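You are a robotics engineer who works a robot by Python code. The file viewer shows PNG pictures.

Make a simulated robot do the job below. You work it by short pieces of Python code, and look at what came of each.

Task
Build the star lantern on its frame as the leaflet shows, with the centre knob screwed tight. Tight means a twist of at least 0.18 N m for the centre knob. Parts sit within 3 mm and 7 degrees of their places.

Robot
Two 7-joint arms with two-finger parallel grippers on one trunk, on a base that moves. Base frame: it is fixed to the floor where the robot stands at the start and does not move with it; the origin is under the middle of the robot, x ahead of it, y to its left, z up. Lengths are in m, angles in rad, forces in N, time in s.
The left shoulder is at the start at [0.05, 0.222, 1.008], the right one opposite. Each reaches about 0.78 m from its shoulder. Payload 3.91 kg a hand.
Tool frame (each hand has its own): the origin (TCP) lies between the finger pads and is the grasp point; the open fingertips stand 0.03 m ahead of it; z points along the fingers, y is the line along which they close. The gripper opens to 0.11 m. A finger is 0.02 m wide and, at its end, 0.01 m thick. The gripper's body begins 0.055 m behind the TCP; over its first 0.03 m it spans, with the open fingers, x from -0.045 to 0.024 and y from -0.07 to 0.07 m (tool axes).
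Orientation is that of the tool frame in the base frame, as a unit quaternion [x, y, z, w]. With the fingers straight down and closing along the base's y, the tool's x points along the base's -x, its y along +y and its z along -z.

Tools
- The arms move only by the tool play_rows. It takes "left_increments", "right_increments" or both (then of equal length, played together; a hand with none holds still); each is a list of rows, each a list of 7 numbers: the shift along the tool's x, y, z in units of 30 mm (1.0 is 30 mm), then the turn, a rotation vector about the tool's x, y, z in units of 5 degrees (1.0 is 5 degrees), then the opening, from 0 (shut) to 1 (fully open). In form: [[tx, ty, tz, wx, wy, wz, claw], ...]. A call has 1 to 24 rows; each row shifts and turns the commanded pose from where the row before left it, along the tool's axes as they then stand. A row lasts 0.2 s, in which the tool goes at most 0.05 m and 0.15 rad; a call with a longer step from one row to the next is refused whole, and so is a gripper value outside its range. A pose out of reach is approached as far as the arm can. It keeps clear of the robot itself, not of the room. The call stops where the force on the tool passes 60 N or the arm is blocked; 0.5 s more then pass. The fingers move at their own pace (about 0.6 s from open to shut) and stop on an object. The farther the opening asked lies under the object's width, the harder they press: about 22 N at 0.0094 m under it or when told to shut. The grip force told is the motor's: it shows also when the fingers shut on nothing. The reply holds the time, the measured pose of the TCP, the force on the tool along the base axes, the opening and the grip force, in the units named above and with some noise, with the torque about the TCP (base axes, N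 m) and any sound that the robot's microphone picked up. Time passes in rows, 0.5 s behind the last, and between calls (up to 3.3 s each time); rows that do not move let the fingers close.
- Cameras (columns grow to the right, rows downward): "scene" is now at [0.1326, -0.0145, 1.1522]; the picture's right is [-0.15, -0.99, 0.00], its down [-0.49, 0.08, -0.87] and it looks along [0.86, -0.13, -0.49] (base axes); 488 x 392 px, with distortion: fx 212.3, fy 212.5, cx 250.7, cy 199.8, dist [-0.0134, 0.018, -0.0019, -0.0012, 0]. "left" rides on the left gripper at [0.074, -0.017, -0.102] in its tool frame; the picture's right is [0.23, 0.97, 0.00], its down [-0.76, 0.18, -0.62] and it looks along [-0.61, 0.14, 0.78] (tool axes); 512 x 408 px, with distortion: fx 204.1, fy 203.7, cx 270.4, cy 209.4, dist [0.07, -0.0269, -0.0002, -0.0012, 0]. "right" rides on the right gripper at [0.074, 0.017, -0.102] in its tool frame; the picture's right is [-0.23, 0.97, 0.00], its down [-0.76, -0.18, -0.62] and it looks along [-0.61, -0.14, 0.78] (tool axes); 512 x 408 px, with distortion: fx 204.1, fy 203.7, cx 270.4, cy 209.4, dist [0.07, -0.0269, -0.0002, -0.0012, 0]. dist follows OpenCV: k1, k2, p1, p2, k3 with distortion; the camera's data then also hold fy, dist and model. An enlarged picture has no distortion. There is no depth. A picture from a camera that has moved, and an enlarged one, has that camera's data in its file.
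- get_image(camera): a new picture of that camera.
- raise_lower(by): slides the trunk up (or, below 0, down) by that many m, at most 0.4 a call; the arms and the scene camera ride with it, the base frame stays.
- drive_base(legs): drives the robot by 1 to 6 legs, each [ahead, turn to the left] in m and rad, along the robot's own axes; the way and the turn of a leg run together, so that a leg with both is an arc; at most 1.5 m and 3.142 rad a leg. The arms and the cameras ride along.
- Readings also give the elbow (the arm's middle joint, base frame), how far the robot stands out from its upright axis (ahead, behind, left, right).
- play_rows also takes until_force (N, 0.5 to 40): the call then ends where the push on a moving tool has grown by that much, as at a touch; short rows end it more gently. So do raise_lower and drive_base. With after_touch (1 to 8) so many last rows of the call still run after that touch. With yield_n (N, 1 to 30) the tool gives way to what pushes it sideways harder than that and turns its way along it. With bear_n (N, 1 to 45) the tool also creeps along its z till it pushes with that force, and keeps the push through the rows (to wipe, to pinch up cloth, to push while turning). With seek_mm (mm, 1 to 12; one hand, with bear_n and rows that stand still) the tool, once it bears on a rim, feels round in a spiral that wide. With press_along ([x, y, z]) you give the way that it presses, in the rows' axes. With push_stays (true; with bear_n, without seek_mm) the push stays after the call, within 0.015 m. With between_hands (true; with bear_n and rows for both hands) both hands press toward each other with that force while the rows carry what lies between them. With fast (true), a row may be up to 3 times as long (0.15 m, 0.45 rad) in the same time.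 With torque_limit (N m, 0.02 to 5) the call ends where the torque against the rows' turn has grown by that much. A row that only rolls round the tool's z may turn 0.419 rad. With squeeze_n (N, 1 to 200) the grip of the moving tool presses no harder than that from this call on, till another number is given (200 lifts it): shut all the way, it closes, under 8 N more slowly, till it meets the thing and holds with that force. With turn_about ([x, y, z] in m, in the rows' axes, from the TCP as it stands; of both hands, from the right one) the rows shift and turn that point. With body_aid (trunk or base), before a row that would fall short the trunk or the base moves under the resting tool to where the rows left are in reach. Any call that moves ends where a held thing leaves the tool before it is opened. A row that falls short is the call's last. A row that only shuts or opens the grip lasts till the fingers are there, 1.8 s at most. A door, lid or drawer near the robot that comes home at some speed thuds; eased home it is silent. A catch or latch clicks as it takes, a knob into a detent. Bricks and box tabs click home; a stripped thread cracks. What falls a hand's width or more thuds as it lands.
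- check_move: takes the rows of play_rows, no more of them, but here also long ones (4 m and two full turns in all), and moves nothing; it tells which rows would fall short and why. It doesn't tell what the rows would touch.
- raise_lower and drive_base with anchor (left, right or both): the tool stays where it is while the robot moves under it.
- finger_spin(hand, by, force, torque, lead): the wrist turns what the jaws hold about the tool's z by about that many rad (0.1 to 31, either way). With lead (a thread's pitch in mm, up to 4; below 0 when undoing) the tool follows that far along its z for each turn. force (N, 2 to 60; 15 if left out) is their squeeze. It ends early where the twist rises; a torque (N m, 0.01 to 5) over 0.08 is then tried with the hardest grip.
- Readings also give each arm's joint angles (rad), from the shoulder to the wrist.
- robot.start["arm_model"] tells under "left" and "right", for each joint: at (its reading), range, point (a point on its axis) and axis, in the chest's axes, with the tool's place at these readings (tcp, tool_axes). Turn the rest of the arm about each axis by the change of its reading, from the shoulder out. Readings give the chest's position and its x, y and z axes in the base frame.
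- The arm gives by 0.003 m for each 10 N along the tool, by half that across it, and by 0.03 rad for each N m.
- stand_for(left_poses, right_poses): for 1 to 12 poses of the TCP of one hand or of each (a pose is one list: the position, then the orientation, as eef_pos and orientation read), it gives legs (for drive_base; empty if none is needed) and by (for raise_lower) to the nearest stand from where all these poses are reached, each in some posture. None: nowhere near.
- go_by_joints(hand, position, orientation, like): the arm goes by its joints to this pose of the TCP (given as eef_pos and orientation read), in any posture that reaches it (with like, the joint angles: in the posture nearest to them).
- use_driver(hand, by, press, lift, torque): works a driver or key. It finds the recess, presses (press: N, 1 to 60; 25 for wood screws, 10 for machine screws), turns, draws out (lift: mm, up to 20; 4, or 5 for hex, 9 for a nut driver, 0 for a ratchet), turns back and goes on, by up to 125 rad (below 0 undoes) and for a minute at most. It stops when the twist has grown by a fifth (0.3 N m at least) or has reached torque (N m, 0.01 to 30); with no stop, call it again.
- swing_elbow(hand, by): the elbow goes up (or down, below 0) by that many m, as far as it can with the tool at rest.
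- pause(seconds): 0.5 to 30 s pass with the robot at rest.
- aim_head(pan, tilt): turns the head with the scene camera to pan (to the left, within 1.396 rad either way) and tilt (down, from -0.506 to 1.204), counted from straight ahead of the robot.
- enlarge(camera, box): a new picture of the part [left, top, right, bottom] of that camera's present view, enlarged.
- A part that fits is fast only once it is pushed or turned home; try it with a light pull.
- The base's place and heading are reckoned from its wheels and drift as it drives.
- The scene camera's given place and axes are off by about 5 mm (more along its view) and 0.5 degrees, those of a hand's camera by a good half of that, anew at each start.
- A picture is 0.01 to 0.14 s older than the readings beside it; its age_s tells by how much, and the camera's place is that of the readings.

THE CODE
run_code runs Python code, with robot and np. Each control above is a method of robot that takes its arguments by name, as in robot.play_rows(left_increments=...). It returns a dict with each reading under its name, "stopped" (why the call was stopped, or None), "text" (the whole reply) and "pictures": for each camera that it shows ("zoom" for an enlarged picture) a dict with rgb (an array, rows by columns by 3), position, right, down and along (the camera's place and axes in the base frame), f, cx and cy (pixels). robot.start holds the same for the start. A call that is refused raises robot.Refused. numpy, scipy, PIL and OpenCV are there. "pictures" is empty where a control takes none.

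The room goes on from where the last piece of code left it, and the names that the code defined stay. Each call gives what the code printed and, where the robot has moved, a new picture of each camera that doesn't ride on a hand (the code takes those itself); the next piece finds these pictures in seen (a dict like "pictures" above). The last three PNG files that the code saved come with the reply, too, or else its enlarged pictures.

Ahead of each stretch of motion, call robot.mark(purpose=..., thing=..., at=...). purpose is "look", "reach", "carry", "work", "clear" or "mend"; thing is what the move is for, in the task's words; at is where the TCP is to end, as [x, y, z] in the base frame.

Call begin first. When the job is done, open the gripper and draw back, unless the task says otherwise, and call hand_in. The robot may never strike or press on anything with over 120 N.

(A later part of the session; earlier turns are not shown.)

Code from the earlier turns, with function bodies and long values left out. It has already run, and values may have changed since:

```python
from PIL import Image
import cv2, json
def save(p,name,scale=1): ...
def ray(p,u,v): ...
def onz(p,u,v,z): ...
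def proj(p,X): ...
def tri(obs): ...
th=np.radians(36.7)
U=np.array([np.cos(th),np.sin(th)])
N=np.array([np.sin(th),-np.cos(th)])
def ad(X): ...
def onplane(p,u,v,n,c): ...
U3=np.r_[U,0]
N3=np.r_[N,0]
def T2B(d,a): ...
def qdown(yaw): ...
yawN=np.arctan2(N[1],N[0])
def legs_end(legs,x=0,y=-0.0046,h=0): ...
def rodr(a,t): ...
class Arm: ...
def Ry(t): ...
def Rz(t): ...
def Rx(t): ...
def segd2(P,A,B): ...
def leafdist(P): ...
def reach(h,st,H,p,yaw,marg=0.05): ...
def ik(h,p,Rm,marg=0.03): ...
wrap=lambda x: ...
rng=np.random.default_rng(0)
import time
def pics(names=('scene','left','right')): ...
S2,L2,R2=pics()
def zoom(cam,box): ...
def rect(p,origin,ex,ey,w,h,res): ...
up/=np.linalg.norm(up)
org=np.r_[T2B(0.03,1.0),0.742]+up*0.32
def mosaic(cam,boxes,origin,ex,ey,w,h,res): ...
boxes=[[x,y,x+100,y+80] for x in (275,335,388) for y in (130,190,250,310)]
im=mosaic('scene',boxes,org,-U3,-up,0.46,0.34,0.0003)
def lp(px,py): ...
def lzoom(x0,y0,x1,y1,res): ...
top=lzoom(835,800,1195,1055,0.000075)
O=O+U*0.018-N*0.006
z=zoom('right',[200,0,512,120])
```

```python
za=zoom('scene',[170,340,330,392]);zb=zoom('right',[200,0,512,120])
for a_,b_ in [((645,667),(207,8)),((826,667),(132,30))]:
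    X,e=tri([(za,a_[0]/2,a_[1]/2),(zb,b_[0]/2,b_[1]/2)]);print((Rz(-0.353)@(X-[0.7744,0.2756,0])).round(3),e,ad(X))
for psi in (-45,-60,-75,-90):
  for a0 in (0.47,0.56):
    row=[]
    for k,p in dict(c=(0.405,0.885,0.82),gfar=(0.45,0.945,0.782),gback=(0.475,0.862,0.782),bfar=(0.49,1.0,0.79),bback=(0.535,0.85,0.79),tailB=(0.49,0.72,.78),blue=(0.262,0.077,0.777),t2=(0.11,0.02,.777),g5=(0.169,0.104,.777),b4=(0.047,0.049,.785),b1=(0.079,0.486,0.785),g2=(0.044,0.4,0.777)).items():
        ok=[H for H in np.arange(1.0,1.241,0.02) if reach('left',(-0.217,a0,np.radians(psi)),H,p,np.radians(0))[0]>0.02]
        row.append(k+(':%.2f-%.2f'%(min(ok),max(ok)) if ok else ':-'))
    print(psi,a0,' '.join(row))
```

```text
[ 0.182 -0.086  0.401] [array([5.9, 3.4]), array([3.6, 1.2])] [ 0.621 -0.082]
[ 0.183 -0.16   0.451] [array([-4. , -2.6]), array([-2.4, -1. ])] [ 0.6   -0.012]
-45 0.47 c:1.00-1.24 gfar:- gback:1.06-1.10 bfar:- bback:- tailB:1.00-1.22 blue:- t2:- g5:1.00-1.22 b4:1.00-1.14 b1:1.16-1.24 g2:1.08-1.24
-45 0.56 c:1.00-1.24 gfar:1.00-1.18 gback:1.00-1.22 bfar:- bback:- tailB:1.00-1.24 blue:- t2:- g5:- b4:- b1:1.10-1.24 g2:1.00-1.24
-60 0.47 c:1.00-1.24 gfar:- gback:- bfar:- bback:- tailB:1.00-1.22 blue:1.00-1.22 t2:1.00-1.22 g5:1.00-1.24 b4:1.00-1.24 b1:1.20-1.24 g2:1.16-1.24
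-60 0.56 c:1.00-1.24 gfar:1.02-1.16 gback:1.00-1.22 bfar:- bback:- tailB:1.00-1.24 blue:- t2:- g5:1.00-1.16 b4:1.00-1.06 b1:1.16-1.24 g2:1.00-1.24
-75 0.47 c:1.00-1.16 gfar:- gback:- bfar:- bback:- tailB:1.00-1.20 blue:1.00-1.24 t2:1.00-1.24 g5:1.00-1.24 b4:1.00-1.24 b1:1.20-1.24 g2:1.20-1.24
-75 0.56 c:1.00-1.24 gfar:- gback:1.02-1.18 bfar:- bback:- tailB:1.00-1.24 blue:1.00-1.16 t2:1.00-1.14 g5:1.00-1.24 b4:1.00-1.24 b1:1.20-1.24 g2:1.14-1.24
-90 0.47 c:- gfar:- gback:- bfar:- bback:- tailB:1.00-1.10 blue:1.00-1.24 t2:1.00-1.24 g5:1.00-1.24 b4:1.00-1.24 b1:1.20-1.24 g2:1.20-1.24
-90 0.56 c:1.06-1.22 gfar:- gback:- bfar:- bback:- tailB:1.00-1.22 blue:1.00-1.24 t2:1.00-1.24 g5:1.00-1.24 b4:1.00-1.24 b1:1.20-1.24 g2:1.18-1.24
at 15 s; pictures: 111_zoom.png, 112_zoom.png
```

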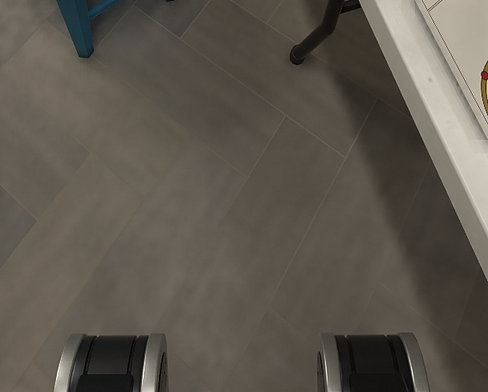

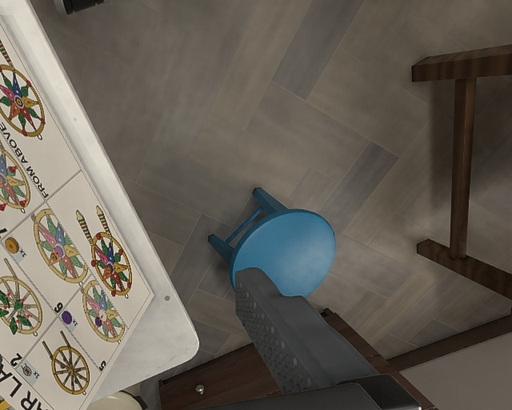

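```python
turn=np.radians(5)-(0.353-yawN)
robot.mark(purpose='reach',thing='parts and frame on the table',at=[*(np.array([0.7744,0.2756])+Rz(0.353+turn)[:2,:2]@[0.413,0.22]),1.136])
r=robot.drive_base(legs=[[0,float(turn)]]);print(r['text'])
S3,L3,R3=pics()
save(S3,'a.png',2.5);save(L3,'b.png',2);save(R3,'c.png',2)
```

```text
clock: 16.9
left_eef_pos: [1.0944, 0.6147, 1.1366]
left_orientation: [-0.164, 0.987, -0.001, 0.0]
left_ft_force: [0.2, 0.0, 0.2]
left_torque: [0.02, 0.03, -0.04]
left_finger_gap: 0.1102
left_gripper_force: 0.0
left_joint angles: [1.785, 0.819, -1.243, 1.758, 1.826, -2.012, 1.021]
left_elbow: [0.8834, 0.7675, 1.202]
right_eef_pos: [1.1788, 0.2861, 1.1561]
right_orientation: [-0.164, 0.986, 0.0, 0.0]
right_ft_force: [0.7, 0.3, -0.8]
right_torque: [0.02, -0.02, 0.03]
right_finger_gap: 0.1098
right_gripper_force: 0.1
right_joint angles: [1.815, 0.565, -1.196, 1.766, -1.241, 2.012, -1.826]
right_elbow: [1.1813, 0.0299, 1.2178]
trunk travel left (down, up): [-0.389, 0.093]
robot x, y, heading: [0.7717, 0.2761, 0.328]
stands out: [0.459, 0.293, 0.496, 0.434]
chest position: [0.7758, 0.2763, 1.1474]
chest axes: [[0.9461, 0.3238, 0.0], [-0.3238, 0.9461, 0.0], [0.0, 0.0, 1.0]]
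head pan, tilt: [0.0, 0.799]
stops so far: 2
stopped in leg 1: the robot was blocked (the scanner: something stands in the base's way); the commanded pose is now the measured one
at 17 s; pictures: scene, a.png, b.png, c.png
```

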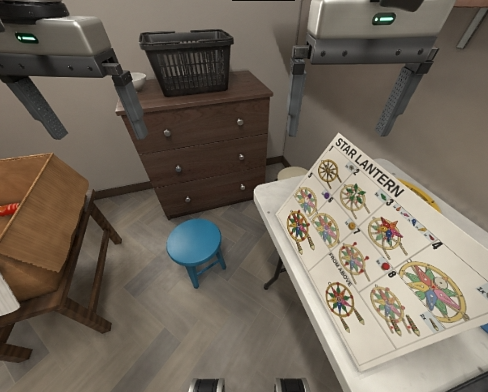

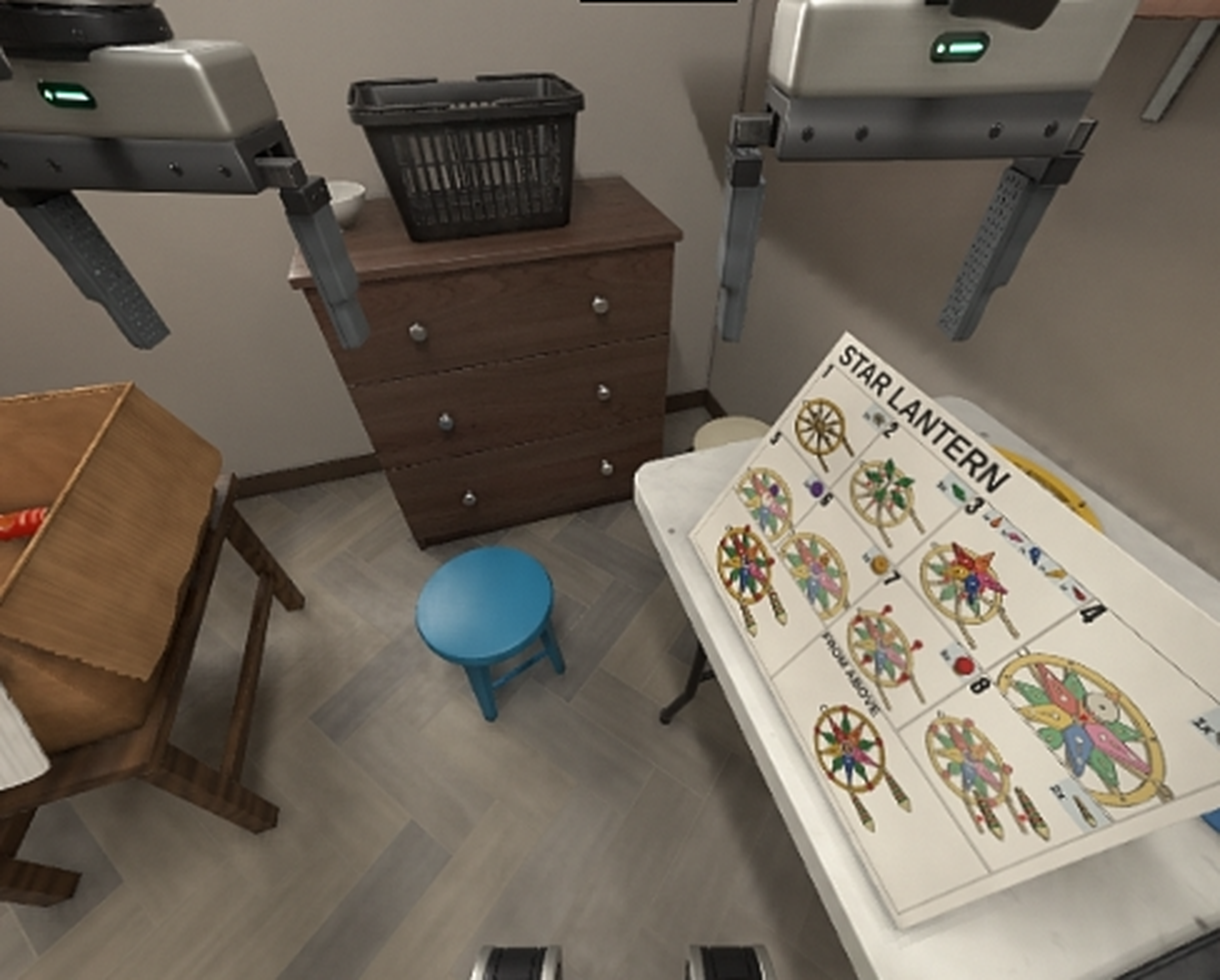

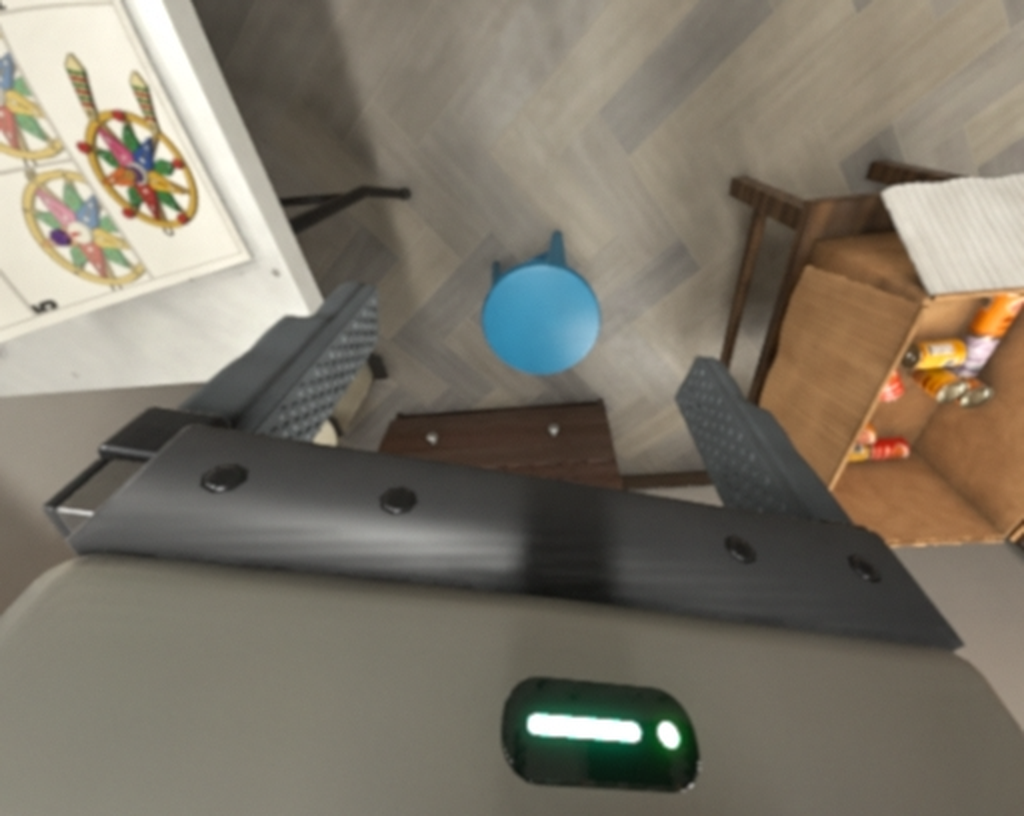

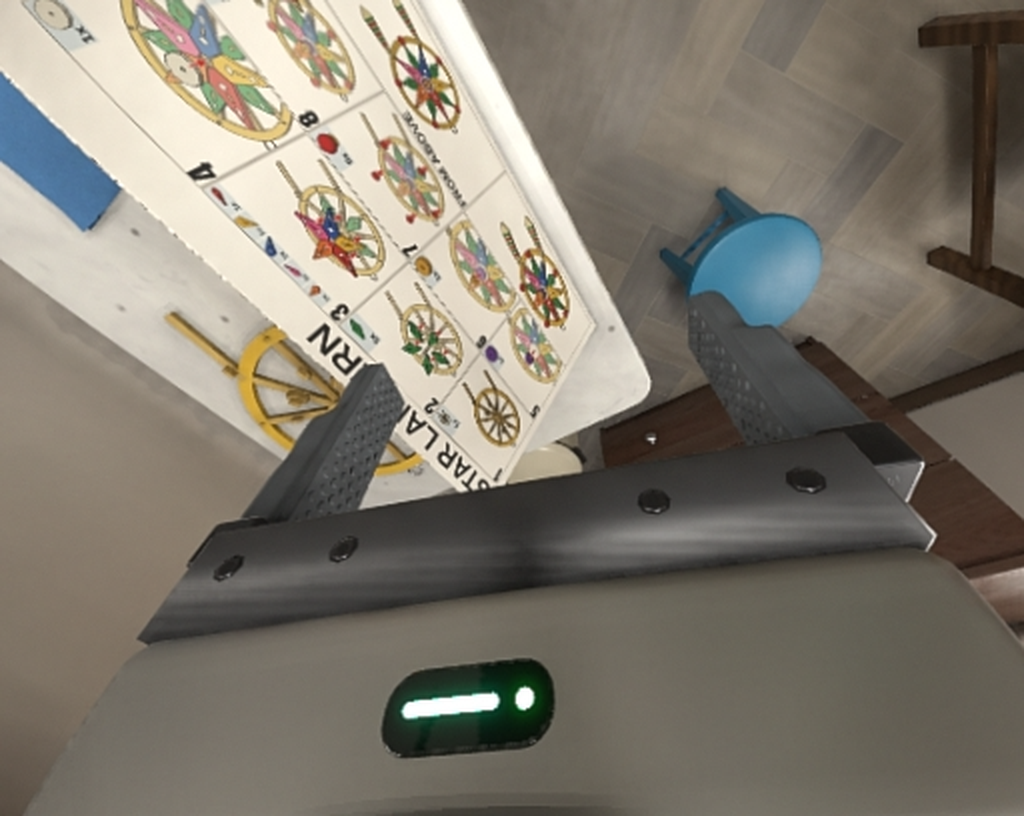

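```python
cur=(0.7717,0.2761,0.328);res=set();t0=time.time()
for i in range(120):
    d,a=rng.uniform(0.3,0.58),rng.uniform(0.3,1.0)
    poses=[list(np.r_[T2B(d,a),rng.uniform(0.8,1.0),qdown(yawN+0.5)])]
    h=rng.choice(['left_poses','right_poses'])
    r=robot.stand_for(**{h:poses})
    if r.get('legs'):
        x,y,hh=legs_end(r['legs'],*cur);res.add((round(np.degrees(wrap(hh-yawN))),*[float(t) for t in ad([x,y])[::-1]],r['by']))
    if time.time()-t0>100:break
for x in sorted(res):print(x)
```

```text
(-18, -0.219, 0.469, 0.0)
(-18, -0.217, 0.231, 0.0)
(-18, -0.196, 0.54, -0.1)
(-18, -0.173, 0.611, -0.1)
(-18, -0.171, 0.374, -0.1)
(-18, -0.148, 0.445, -0.3)
(-18, 0.002, -0.312, 0.0)
(12, -0.148, 0.445, -0.1)
(72, -0.244, 0.634, 0.0)
(72, -0.221, 0.706, -0.1)
(72, -0.198, 0.777, -0.1)
(72, -0.196, 0.54, -0.1)
(72, -0.194, 0.303, -0.1)
(87, -0.221, 0.706, 0.0)
(87, -0.219, 0.469, 0.0)
(87, -0.198, 0.777, -0.1)
(87, -0.196, 0.54, -0.1)
(87, -0.173, 0.611, -0.1)
at 17 s; pictures: scene
```

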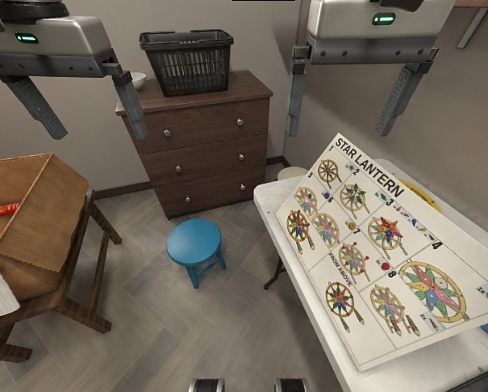

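```python
turn=np.radians(-17)-(0.328-yawN)
robot.mark(purpose='mend',thing='stand at the table after the scanner stop',at=[*(np.array([0.7717,0.2761])-0.125*np.array([np.cos(.328),np.sin(.328)])+Rz(0.328+turn)[:2,:2]@[0.413,0.22]),1.136])
r=robot.drive_base(legs=[[-0.125,0],[0,float(turn)]]);print(r['text'])
S4,L4,R4=pics()
save(S4,'a.png',2.5);save(L4,'b.png',2);save(R4,'c.png',2)
```

```text
clock: 21.9
left_eef_pos: [1.0023, -0.0742, 1.1379]
left_orientation: [0.569, 0.822, 0.0, 0.0]
left_ft_force: [-0.2, -0.2, -0.2]
left_torque: [-0.01, 0.03, 0.02]
left_finger_gap: 0.1102
left_gripper_force: 0.1
left_joint angles: [1.784, 0.819, -1.243, 1.758, 1.826, -2.012, 1.021]
left_elbow: [1.145, 0.1397, 1.1996]
right_eef_pos: [0.6775, -0.1677, 1.1566]
right_orientation: [0.569, 0.822, 0.0, -0.001]
right_ft_force: [0.0, -0.2, -0.2]
right_torque: [0.02, -0.01, -0.04]
right_finger_gap: 0.1098
right_gripper_force: 0.1
right_joint angles: [1.813, 0.565, -1.196, 1.77, -1.241, 2.012, -1.824]
right_elbow: [0.4215, -0.1775, 1.2144]
trunk travel left (down, up): [-0.389, 0.093]
robot x, y, heading: [0.6546, 0.2329, -1.213]
stands out: [0.459, 0.293, 0.496, 0.434]
chest position: [0.6547, 0.2348, 1.1473]
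chest axes: [[0.3524, -0.9358, 0.0], [0.9358, 0.3524, -0.0001], [0.0001, 0.0001, 1.0]]
head pan, tilt: [0.0, 0.799]
stops so far: 2
at 22 s; pictures: scene, a.png, b.png, c.png
```

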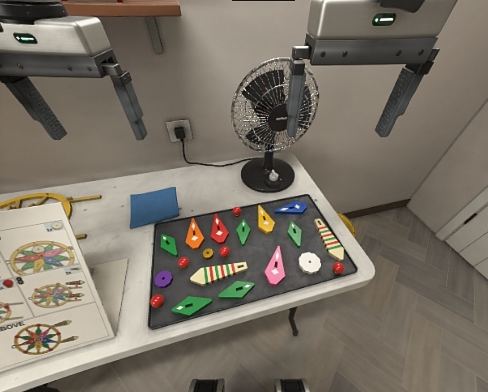

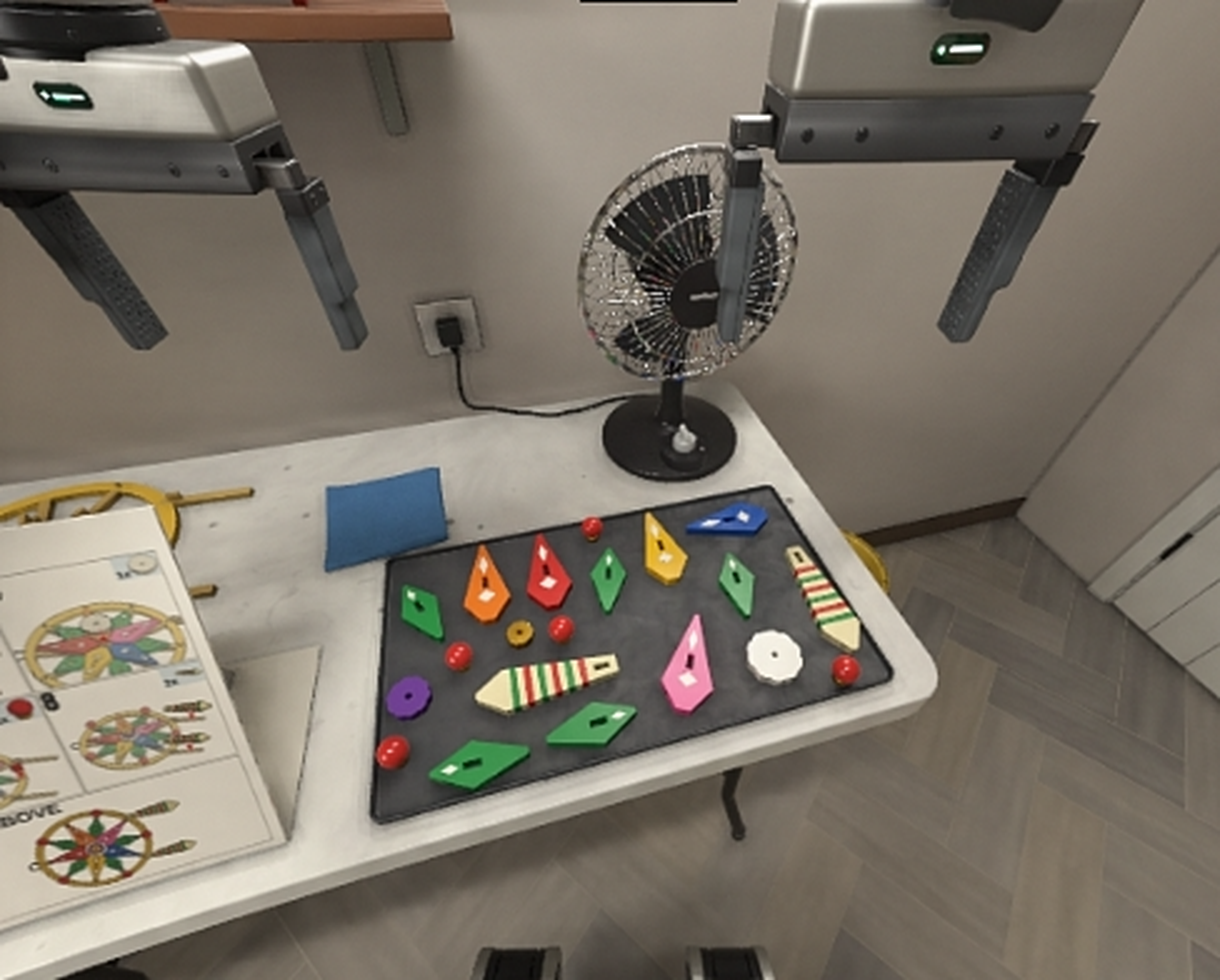

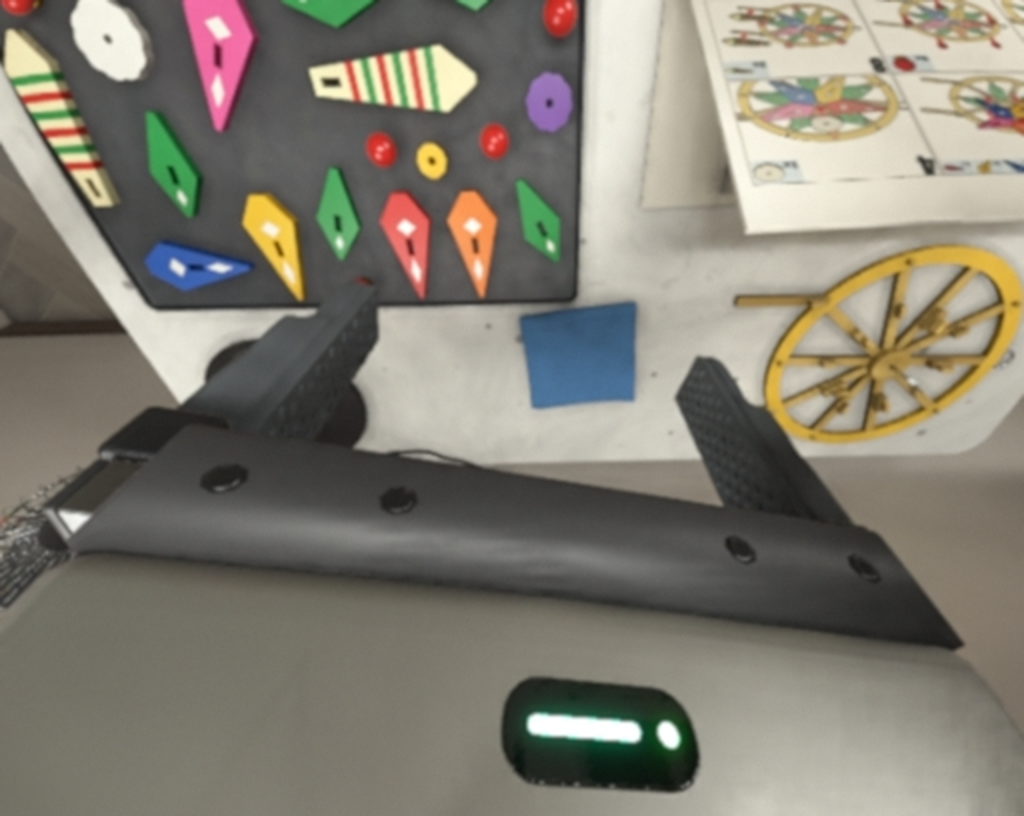

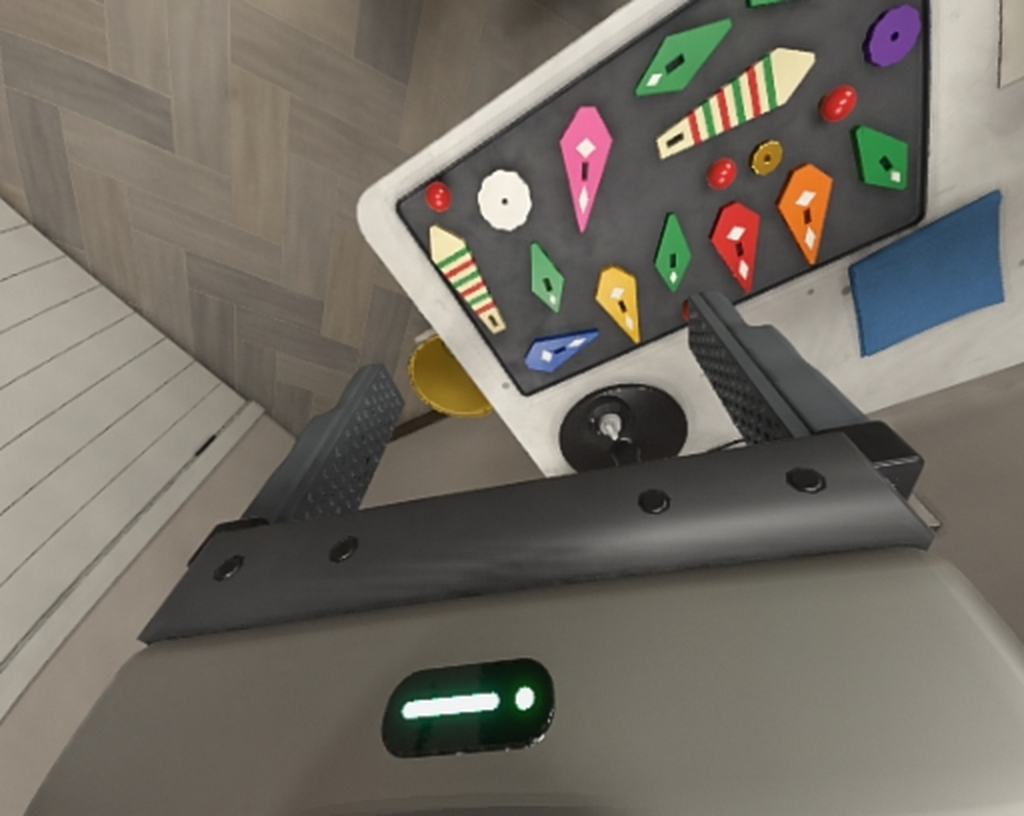

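```python
def tiles(cam,x0,y0,x1,y1,w=100,h=80):
    nx=max(1,int(np.ceil((x1-x0-w)/(w*0.8)))+1);ny=max(1,int(np.ceil((y1-y0-h)/(h*0.8)))+1)
    return [zoom(cam,[x,y,x+w,y+h]) for x in np.linspace(x0,x1-w,nx) for y in np.linspace(y0,y1-h,ny)]
def mos(T,origin,ex,ey,w,h,res):
    out=None
    for z in T:
        xs,ys=np.meshgrid(np.arange(int(w/res))*res,np.arange(int(h/res))*res)
        X=np.array(origin)+xs[...,None]*np.array(ex)+ys[...,None]*np.array(ey)-z['position']
        dep=X@z['along'];u=(X@z['right'])/dep*z['f']+z['cx'];v=(X@z['down'])/dep*z['f']+z['cy']
        H_,W_=z['rgb'].shape[:2];m=np.minimum(np.minimum(u,W_-1-u),np.minimum(v,H_-1-v));m[dep<0]=-1
        im=cv2.remap(np.asarray(z['rgb']).astype('uint8'),u.astype('float32'),v.astype('float32'),cv2.INTER_CUBIC)
        if out is None: out=np.zeros_like(im);best=np.zeros(m.shape)
        k=m>best;out[k]=im[k];best[k]=m[k]
    return out
TS4=tiles('scene',140,185,365,335);TL4=tiles('left',0,0,300,160);TR4=tiles('right',190,0,470,205);FL4=tiles('left',360,110,512,230)
def topmap(T,d0,d1,a0,a1,z,res): return mos(T,np.r_[T2B(d1,a1),z],-U3,-N3,a1-a0,d1-d0,res)
for T,n in ((TS4,'a'),(TR4,'b')): Image.fromarray(topmap(T,0,0.36,-0.04,0.54,0.753,0.0004)).save(n+'.png')
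Image.fromarray(topmap(FL4,0.24,0.58,0.64,1.08,0.748,0.0003)).save('c.png')
```

```text
at 22 s; pictures: a.png, b.png, c.png
```

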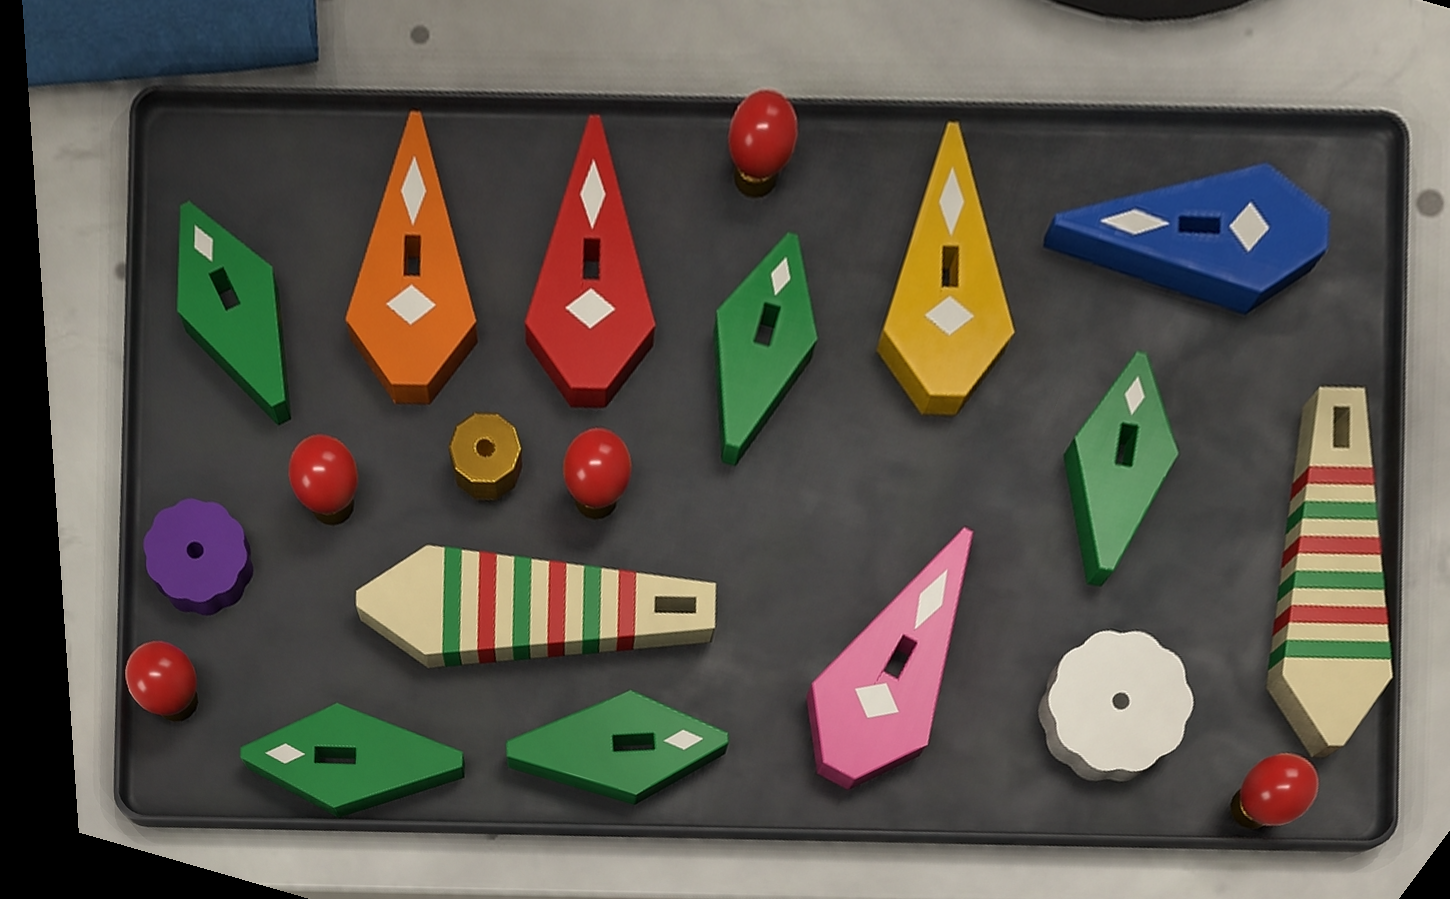

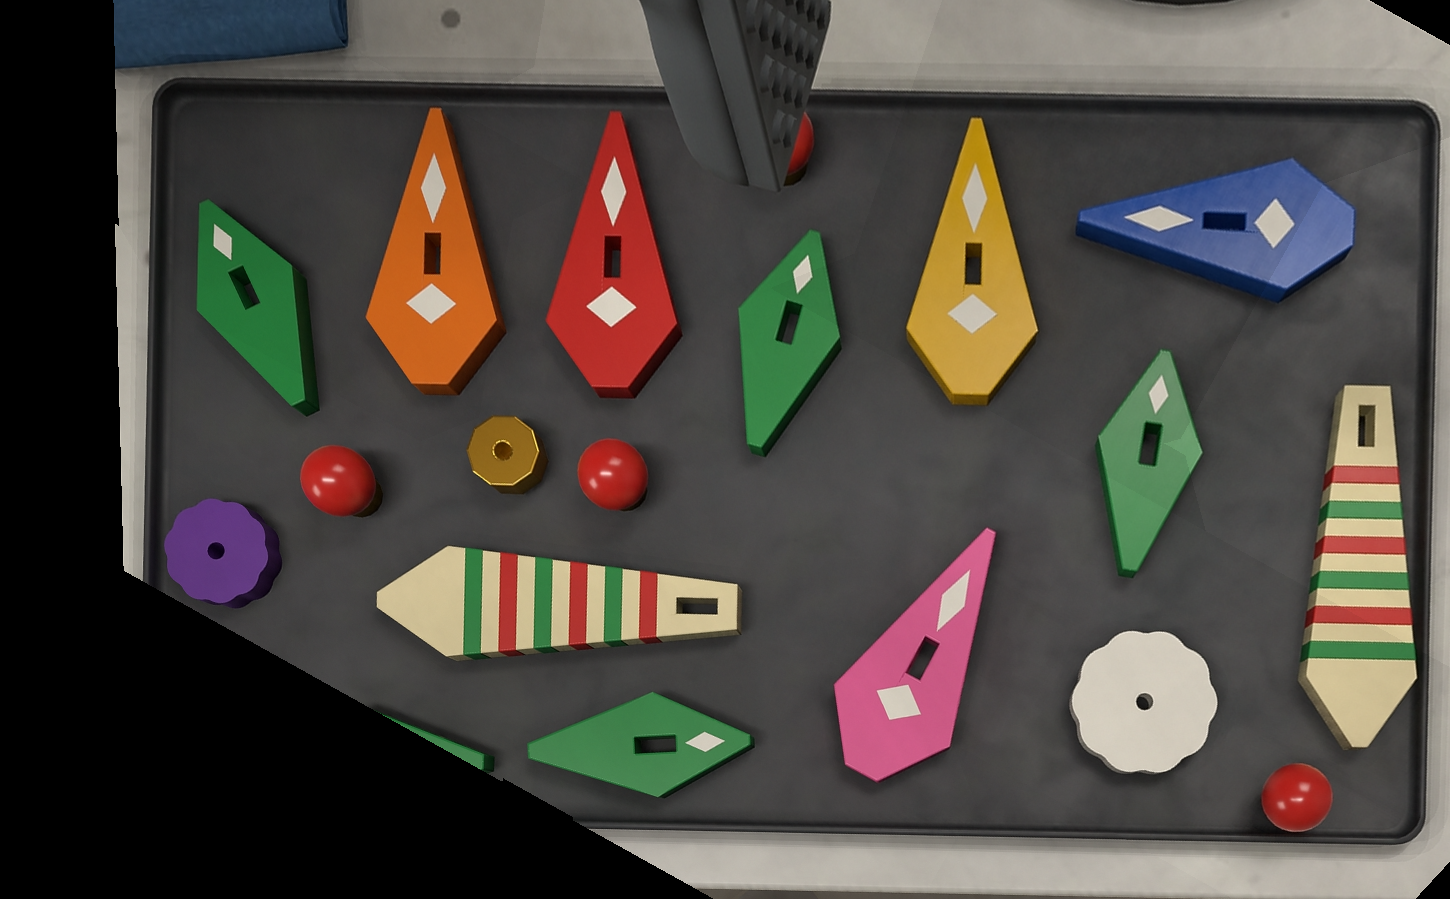

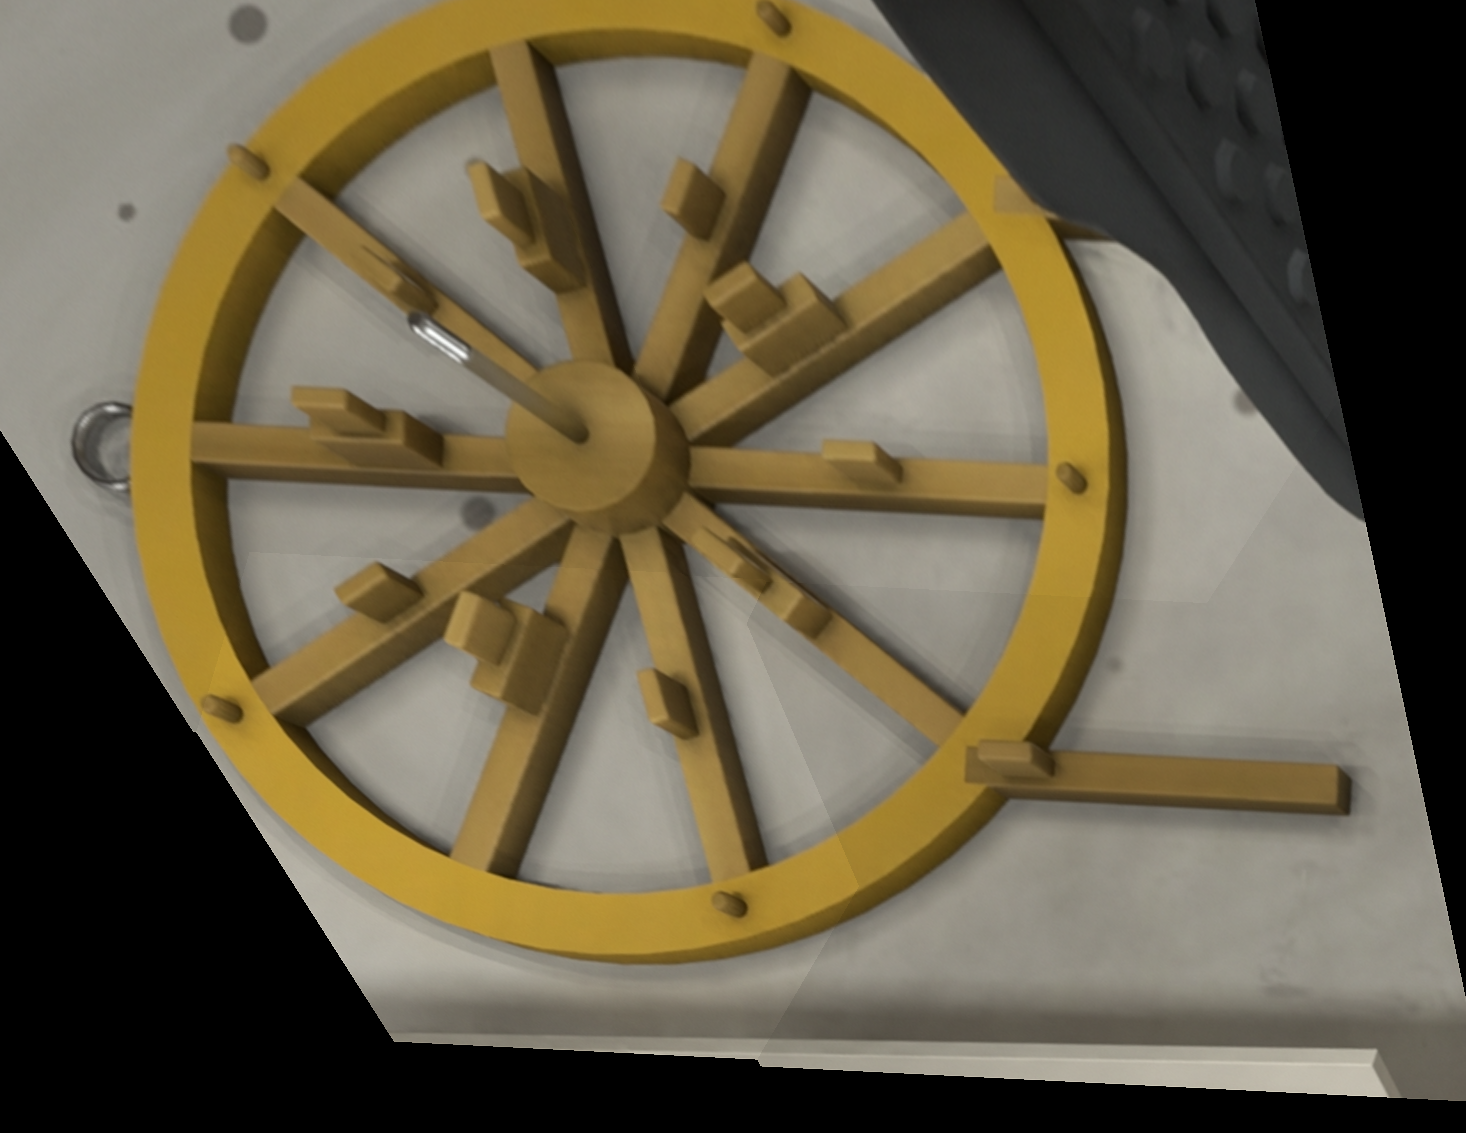

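```python
def best_tile(T,X):
    b=None
    for z in T:
        u,v=proj(z,X)[0];H_,W_=z['rgb'].shape[:2];m=min(u,W_-u,v,H_-v)
        if b is None or m>b[0]: b=(m,z,u,v)
    return b[1:]
def mp(px,py,d1=0.36,a1=0.54,z=0.753,res=0.0004): return np.r_[T2B(d1-py*res,a1-px*res),z]
Image.fromarray(topmap(TL4,0,0.36,-0.04,0.54,0.753,0.0004)).save('a.png')
TE=tiles('scene',0,255,385,392)
im=topmap(TE,-0.06,0.1,-0.1,0.9,0.742,0.0007)
for d in (0,):
    y=int((0.1-d)/0.0007);im[y,::4]=(255,0,0)
Image.fromarray(im).save('b.png')
print(ad(onz(S4,288/2.5,842/2.5,0.742)),ad(S4['position']),ad([0.6547,0.2348]))
for d in (0.45,0.5): X=onplane(S4,452/2.5,38/2.5,N3,d+O@N);print('shelf corner',ad(X),X[2])
X=onplane(S4,378/2.5,42/2.5,N3,0.69+O@N);print('bracket',ad(X),X[2])
```

```text
[0.562 0.042] [ 0.316 -0.137] [ 0.35  -0.256]
shelf corner [0.294 0.45 ] 1.2153260268279218
shelf corner [0.292 0.5  ] 1.2110124064660661
bracket [0.366 0.69 ] 1.1923346635993053
at 22 s; pictures: a.png, b.png
```

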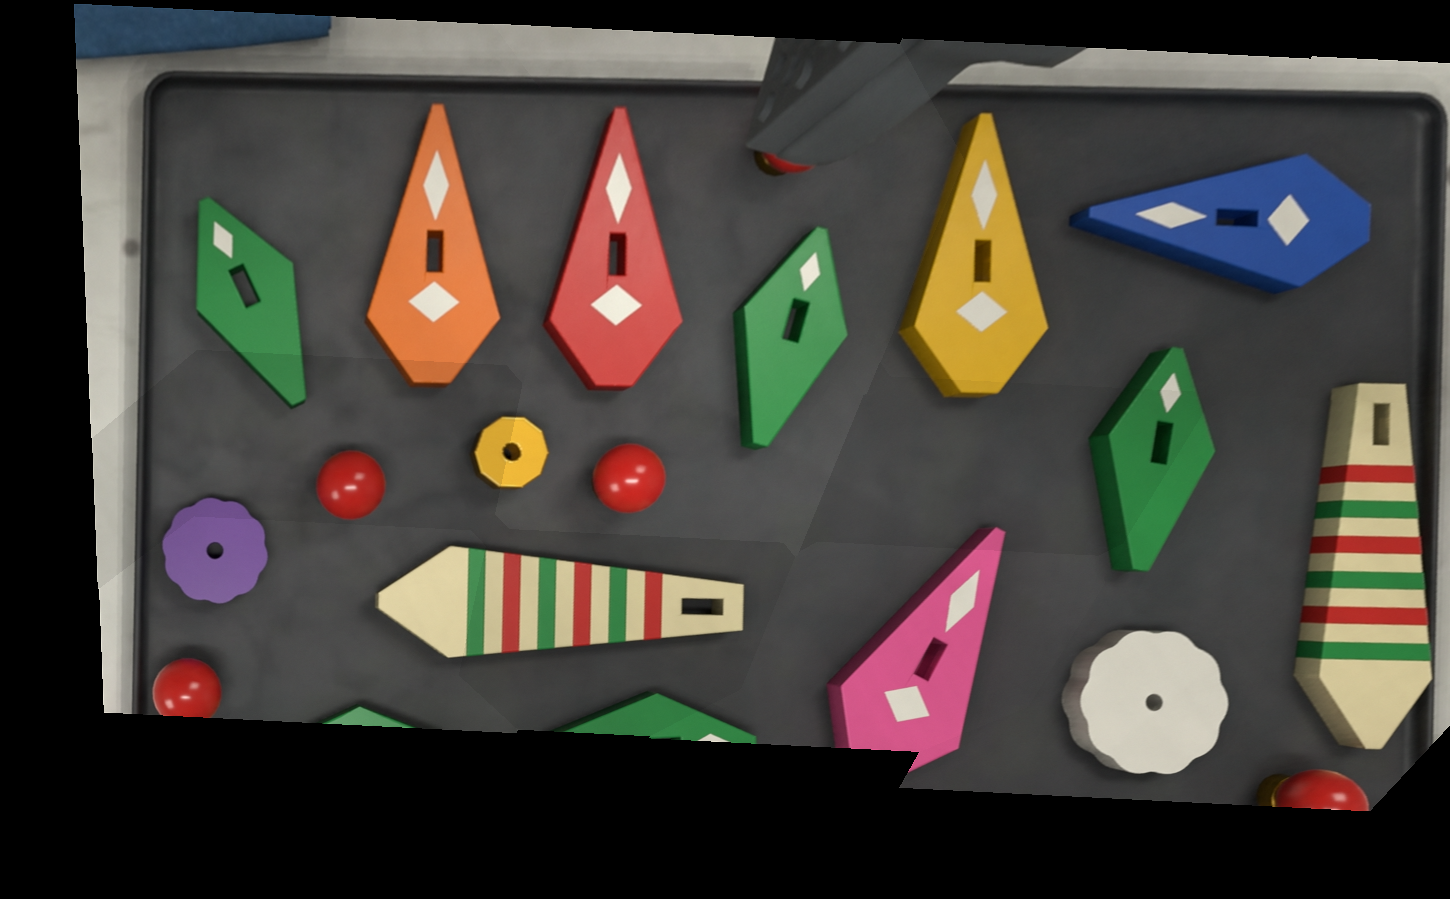

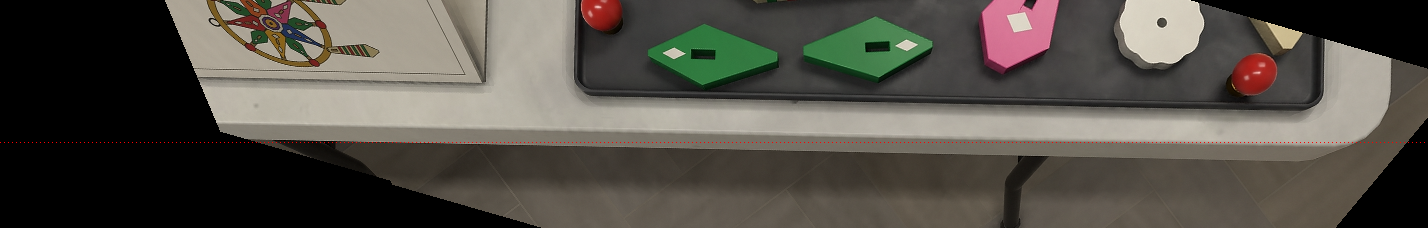

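```python
U_old,N_old,O_old=U.copy(),N.copy(),O.copy()
def settable(O_,th_):
    global O,U,N,U3,N3,yawN,th
    th=th_;O=np.array(O_);U=np.array([np.cos(th),np.sin(th)]);N=np.array([np.sin(th),-np.cos(th)]);U3=np.r_[U,0];N3=np.r_[N,0];yawN=th-np.pi/2
settable(O,th-np.radians(1.1))
print('robot a,d',ad([0.6547,0.2348]),np.degrees(-1.2107-yawN))
print('frame a,d',ad(O_old+U_old*0.894+N_old*0.4405))
beta=0.44;s=0.24
t1=np.radians(-90)-beta-(-1.2107-yawN)
legs=[[0,float(t1)],[-s,beta]]
x,y,hh=legs_end(legs,0.6547,0.2348,-1.2107);print(ad([x,y]),np.degrees(hh-yawN))
robot.mark(purpose='reach',thing='green leaf',at=[*(np.array([x,y])+Rz(hh)[:2,:2]@[0.413,0.22]),1.137])
r=robot.drive_base(legs=legs);print(r['text'])
r=robot.aim_head(pan=0.85,tilt=0.8)
S5,L5,R5=pics()
save(S5,'a.png',2.5);save(L5,'b.png',2);save(R5,'c.png',2)
print(ad(r['chest position']),np.degrees(wrap(np.arctan2(r['chest axes'][0][1],r['chest axes'][0][0])-yawN)))
```

```text
robot a,d [ 0.345 -0.262] -14.968000256488775
frame a,d [0.902 0.423]
[ 0.577 -0.21 ] -90.0
clock: 28.1
left_eef_pos: [0.6764, -0.0847, 1.137]
left_orientation: [0.95, 0.313, 0.0, 0.001]
left_ft_force: [0.3, 0.4, 0.7]
left_torque: [0.01, 0.01, 0.01]
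left_finger_gap: 0.1102
left_gripper_force: 0.2
left_joint angles: [1.784, 0.819, -1.241, 1.759, 1.826, -2.012, 1.023]
left_elbow: [0.9235, -0.1638, 1.1997]
right_eef_pos: [0.4998, 0.2031, 1.1558]
right_orientation: [0.95, 0.312, 0.0, 0.0]
right_ft_force: [-0.1, 0.2, -0.3]
right_torque: [0.01, 0.02, 0.0]
right_finger_gap: 0.1098
right_gripper_force: 0.0
right_joint angles: [1.813, 0.564, -1.194, 1.77, -1.241, 2.012, -1.822]
right_elbow: [0.4208, 0.4511, 1.2132]
trunk travel left (down, up): [-0.389, 0.093]
robot x, y, heading: [0.883, 0.3316, -2.503]
stands out: [0.459, 0.293, 0.496, 0.434]
chest position: [0.879, 0.3329, 1.1476]
chest axes: [[-0.8038, -0.5949, 0.0003], [0.5949, -0.8038, 0.0], [0.0003, 0.0001, 1.0]]
head pan, tilt: [0.0, 0.799]
stops so far: 2
[ 0.585 -0.212] -89.07387290602746
at 30 s; pictures: scene, a.png, b.png, c.png
```

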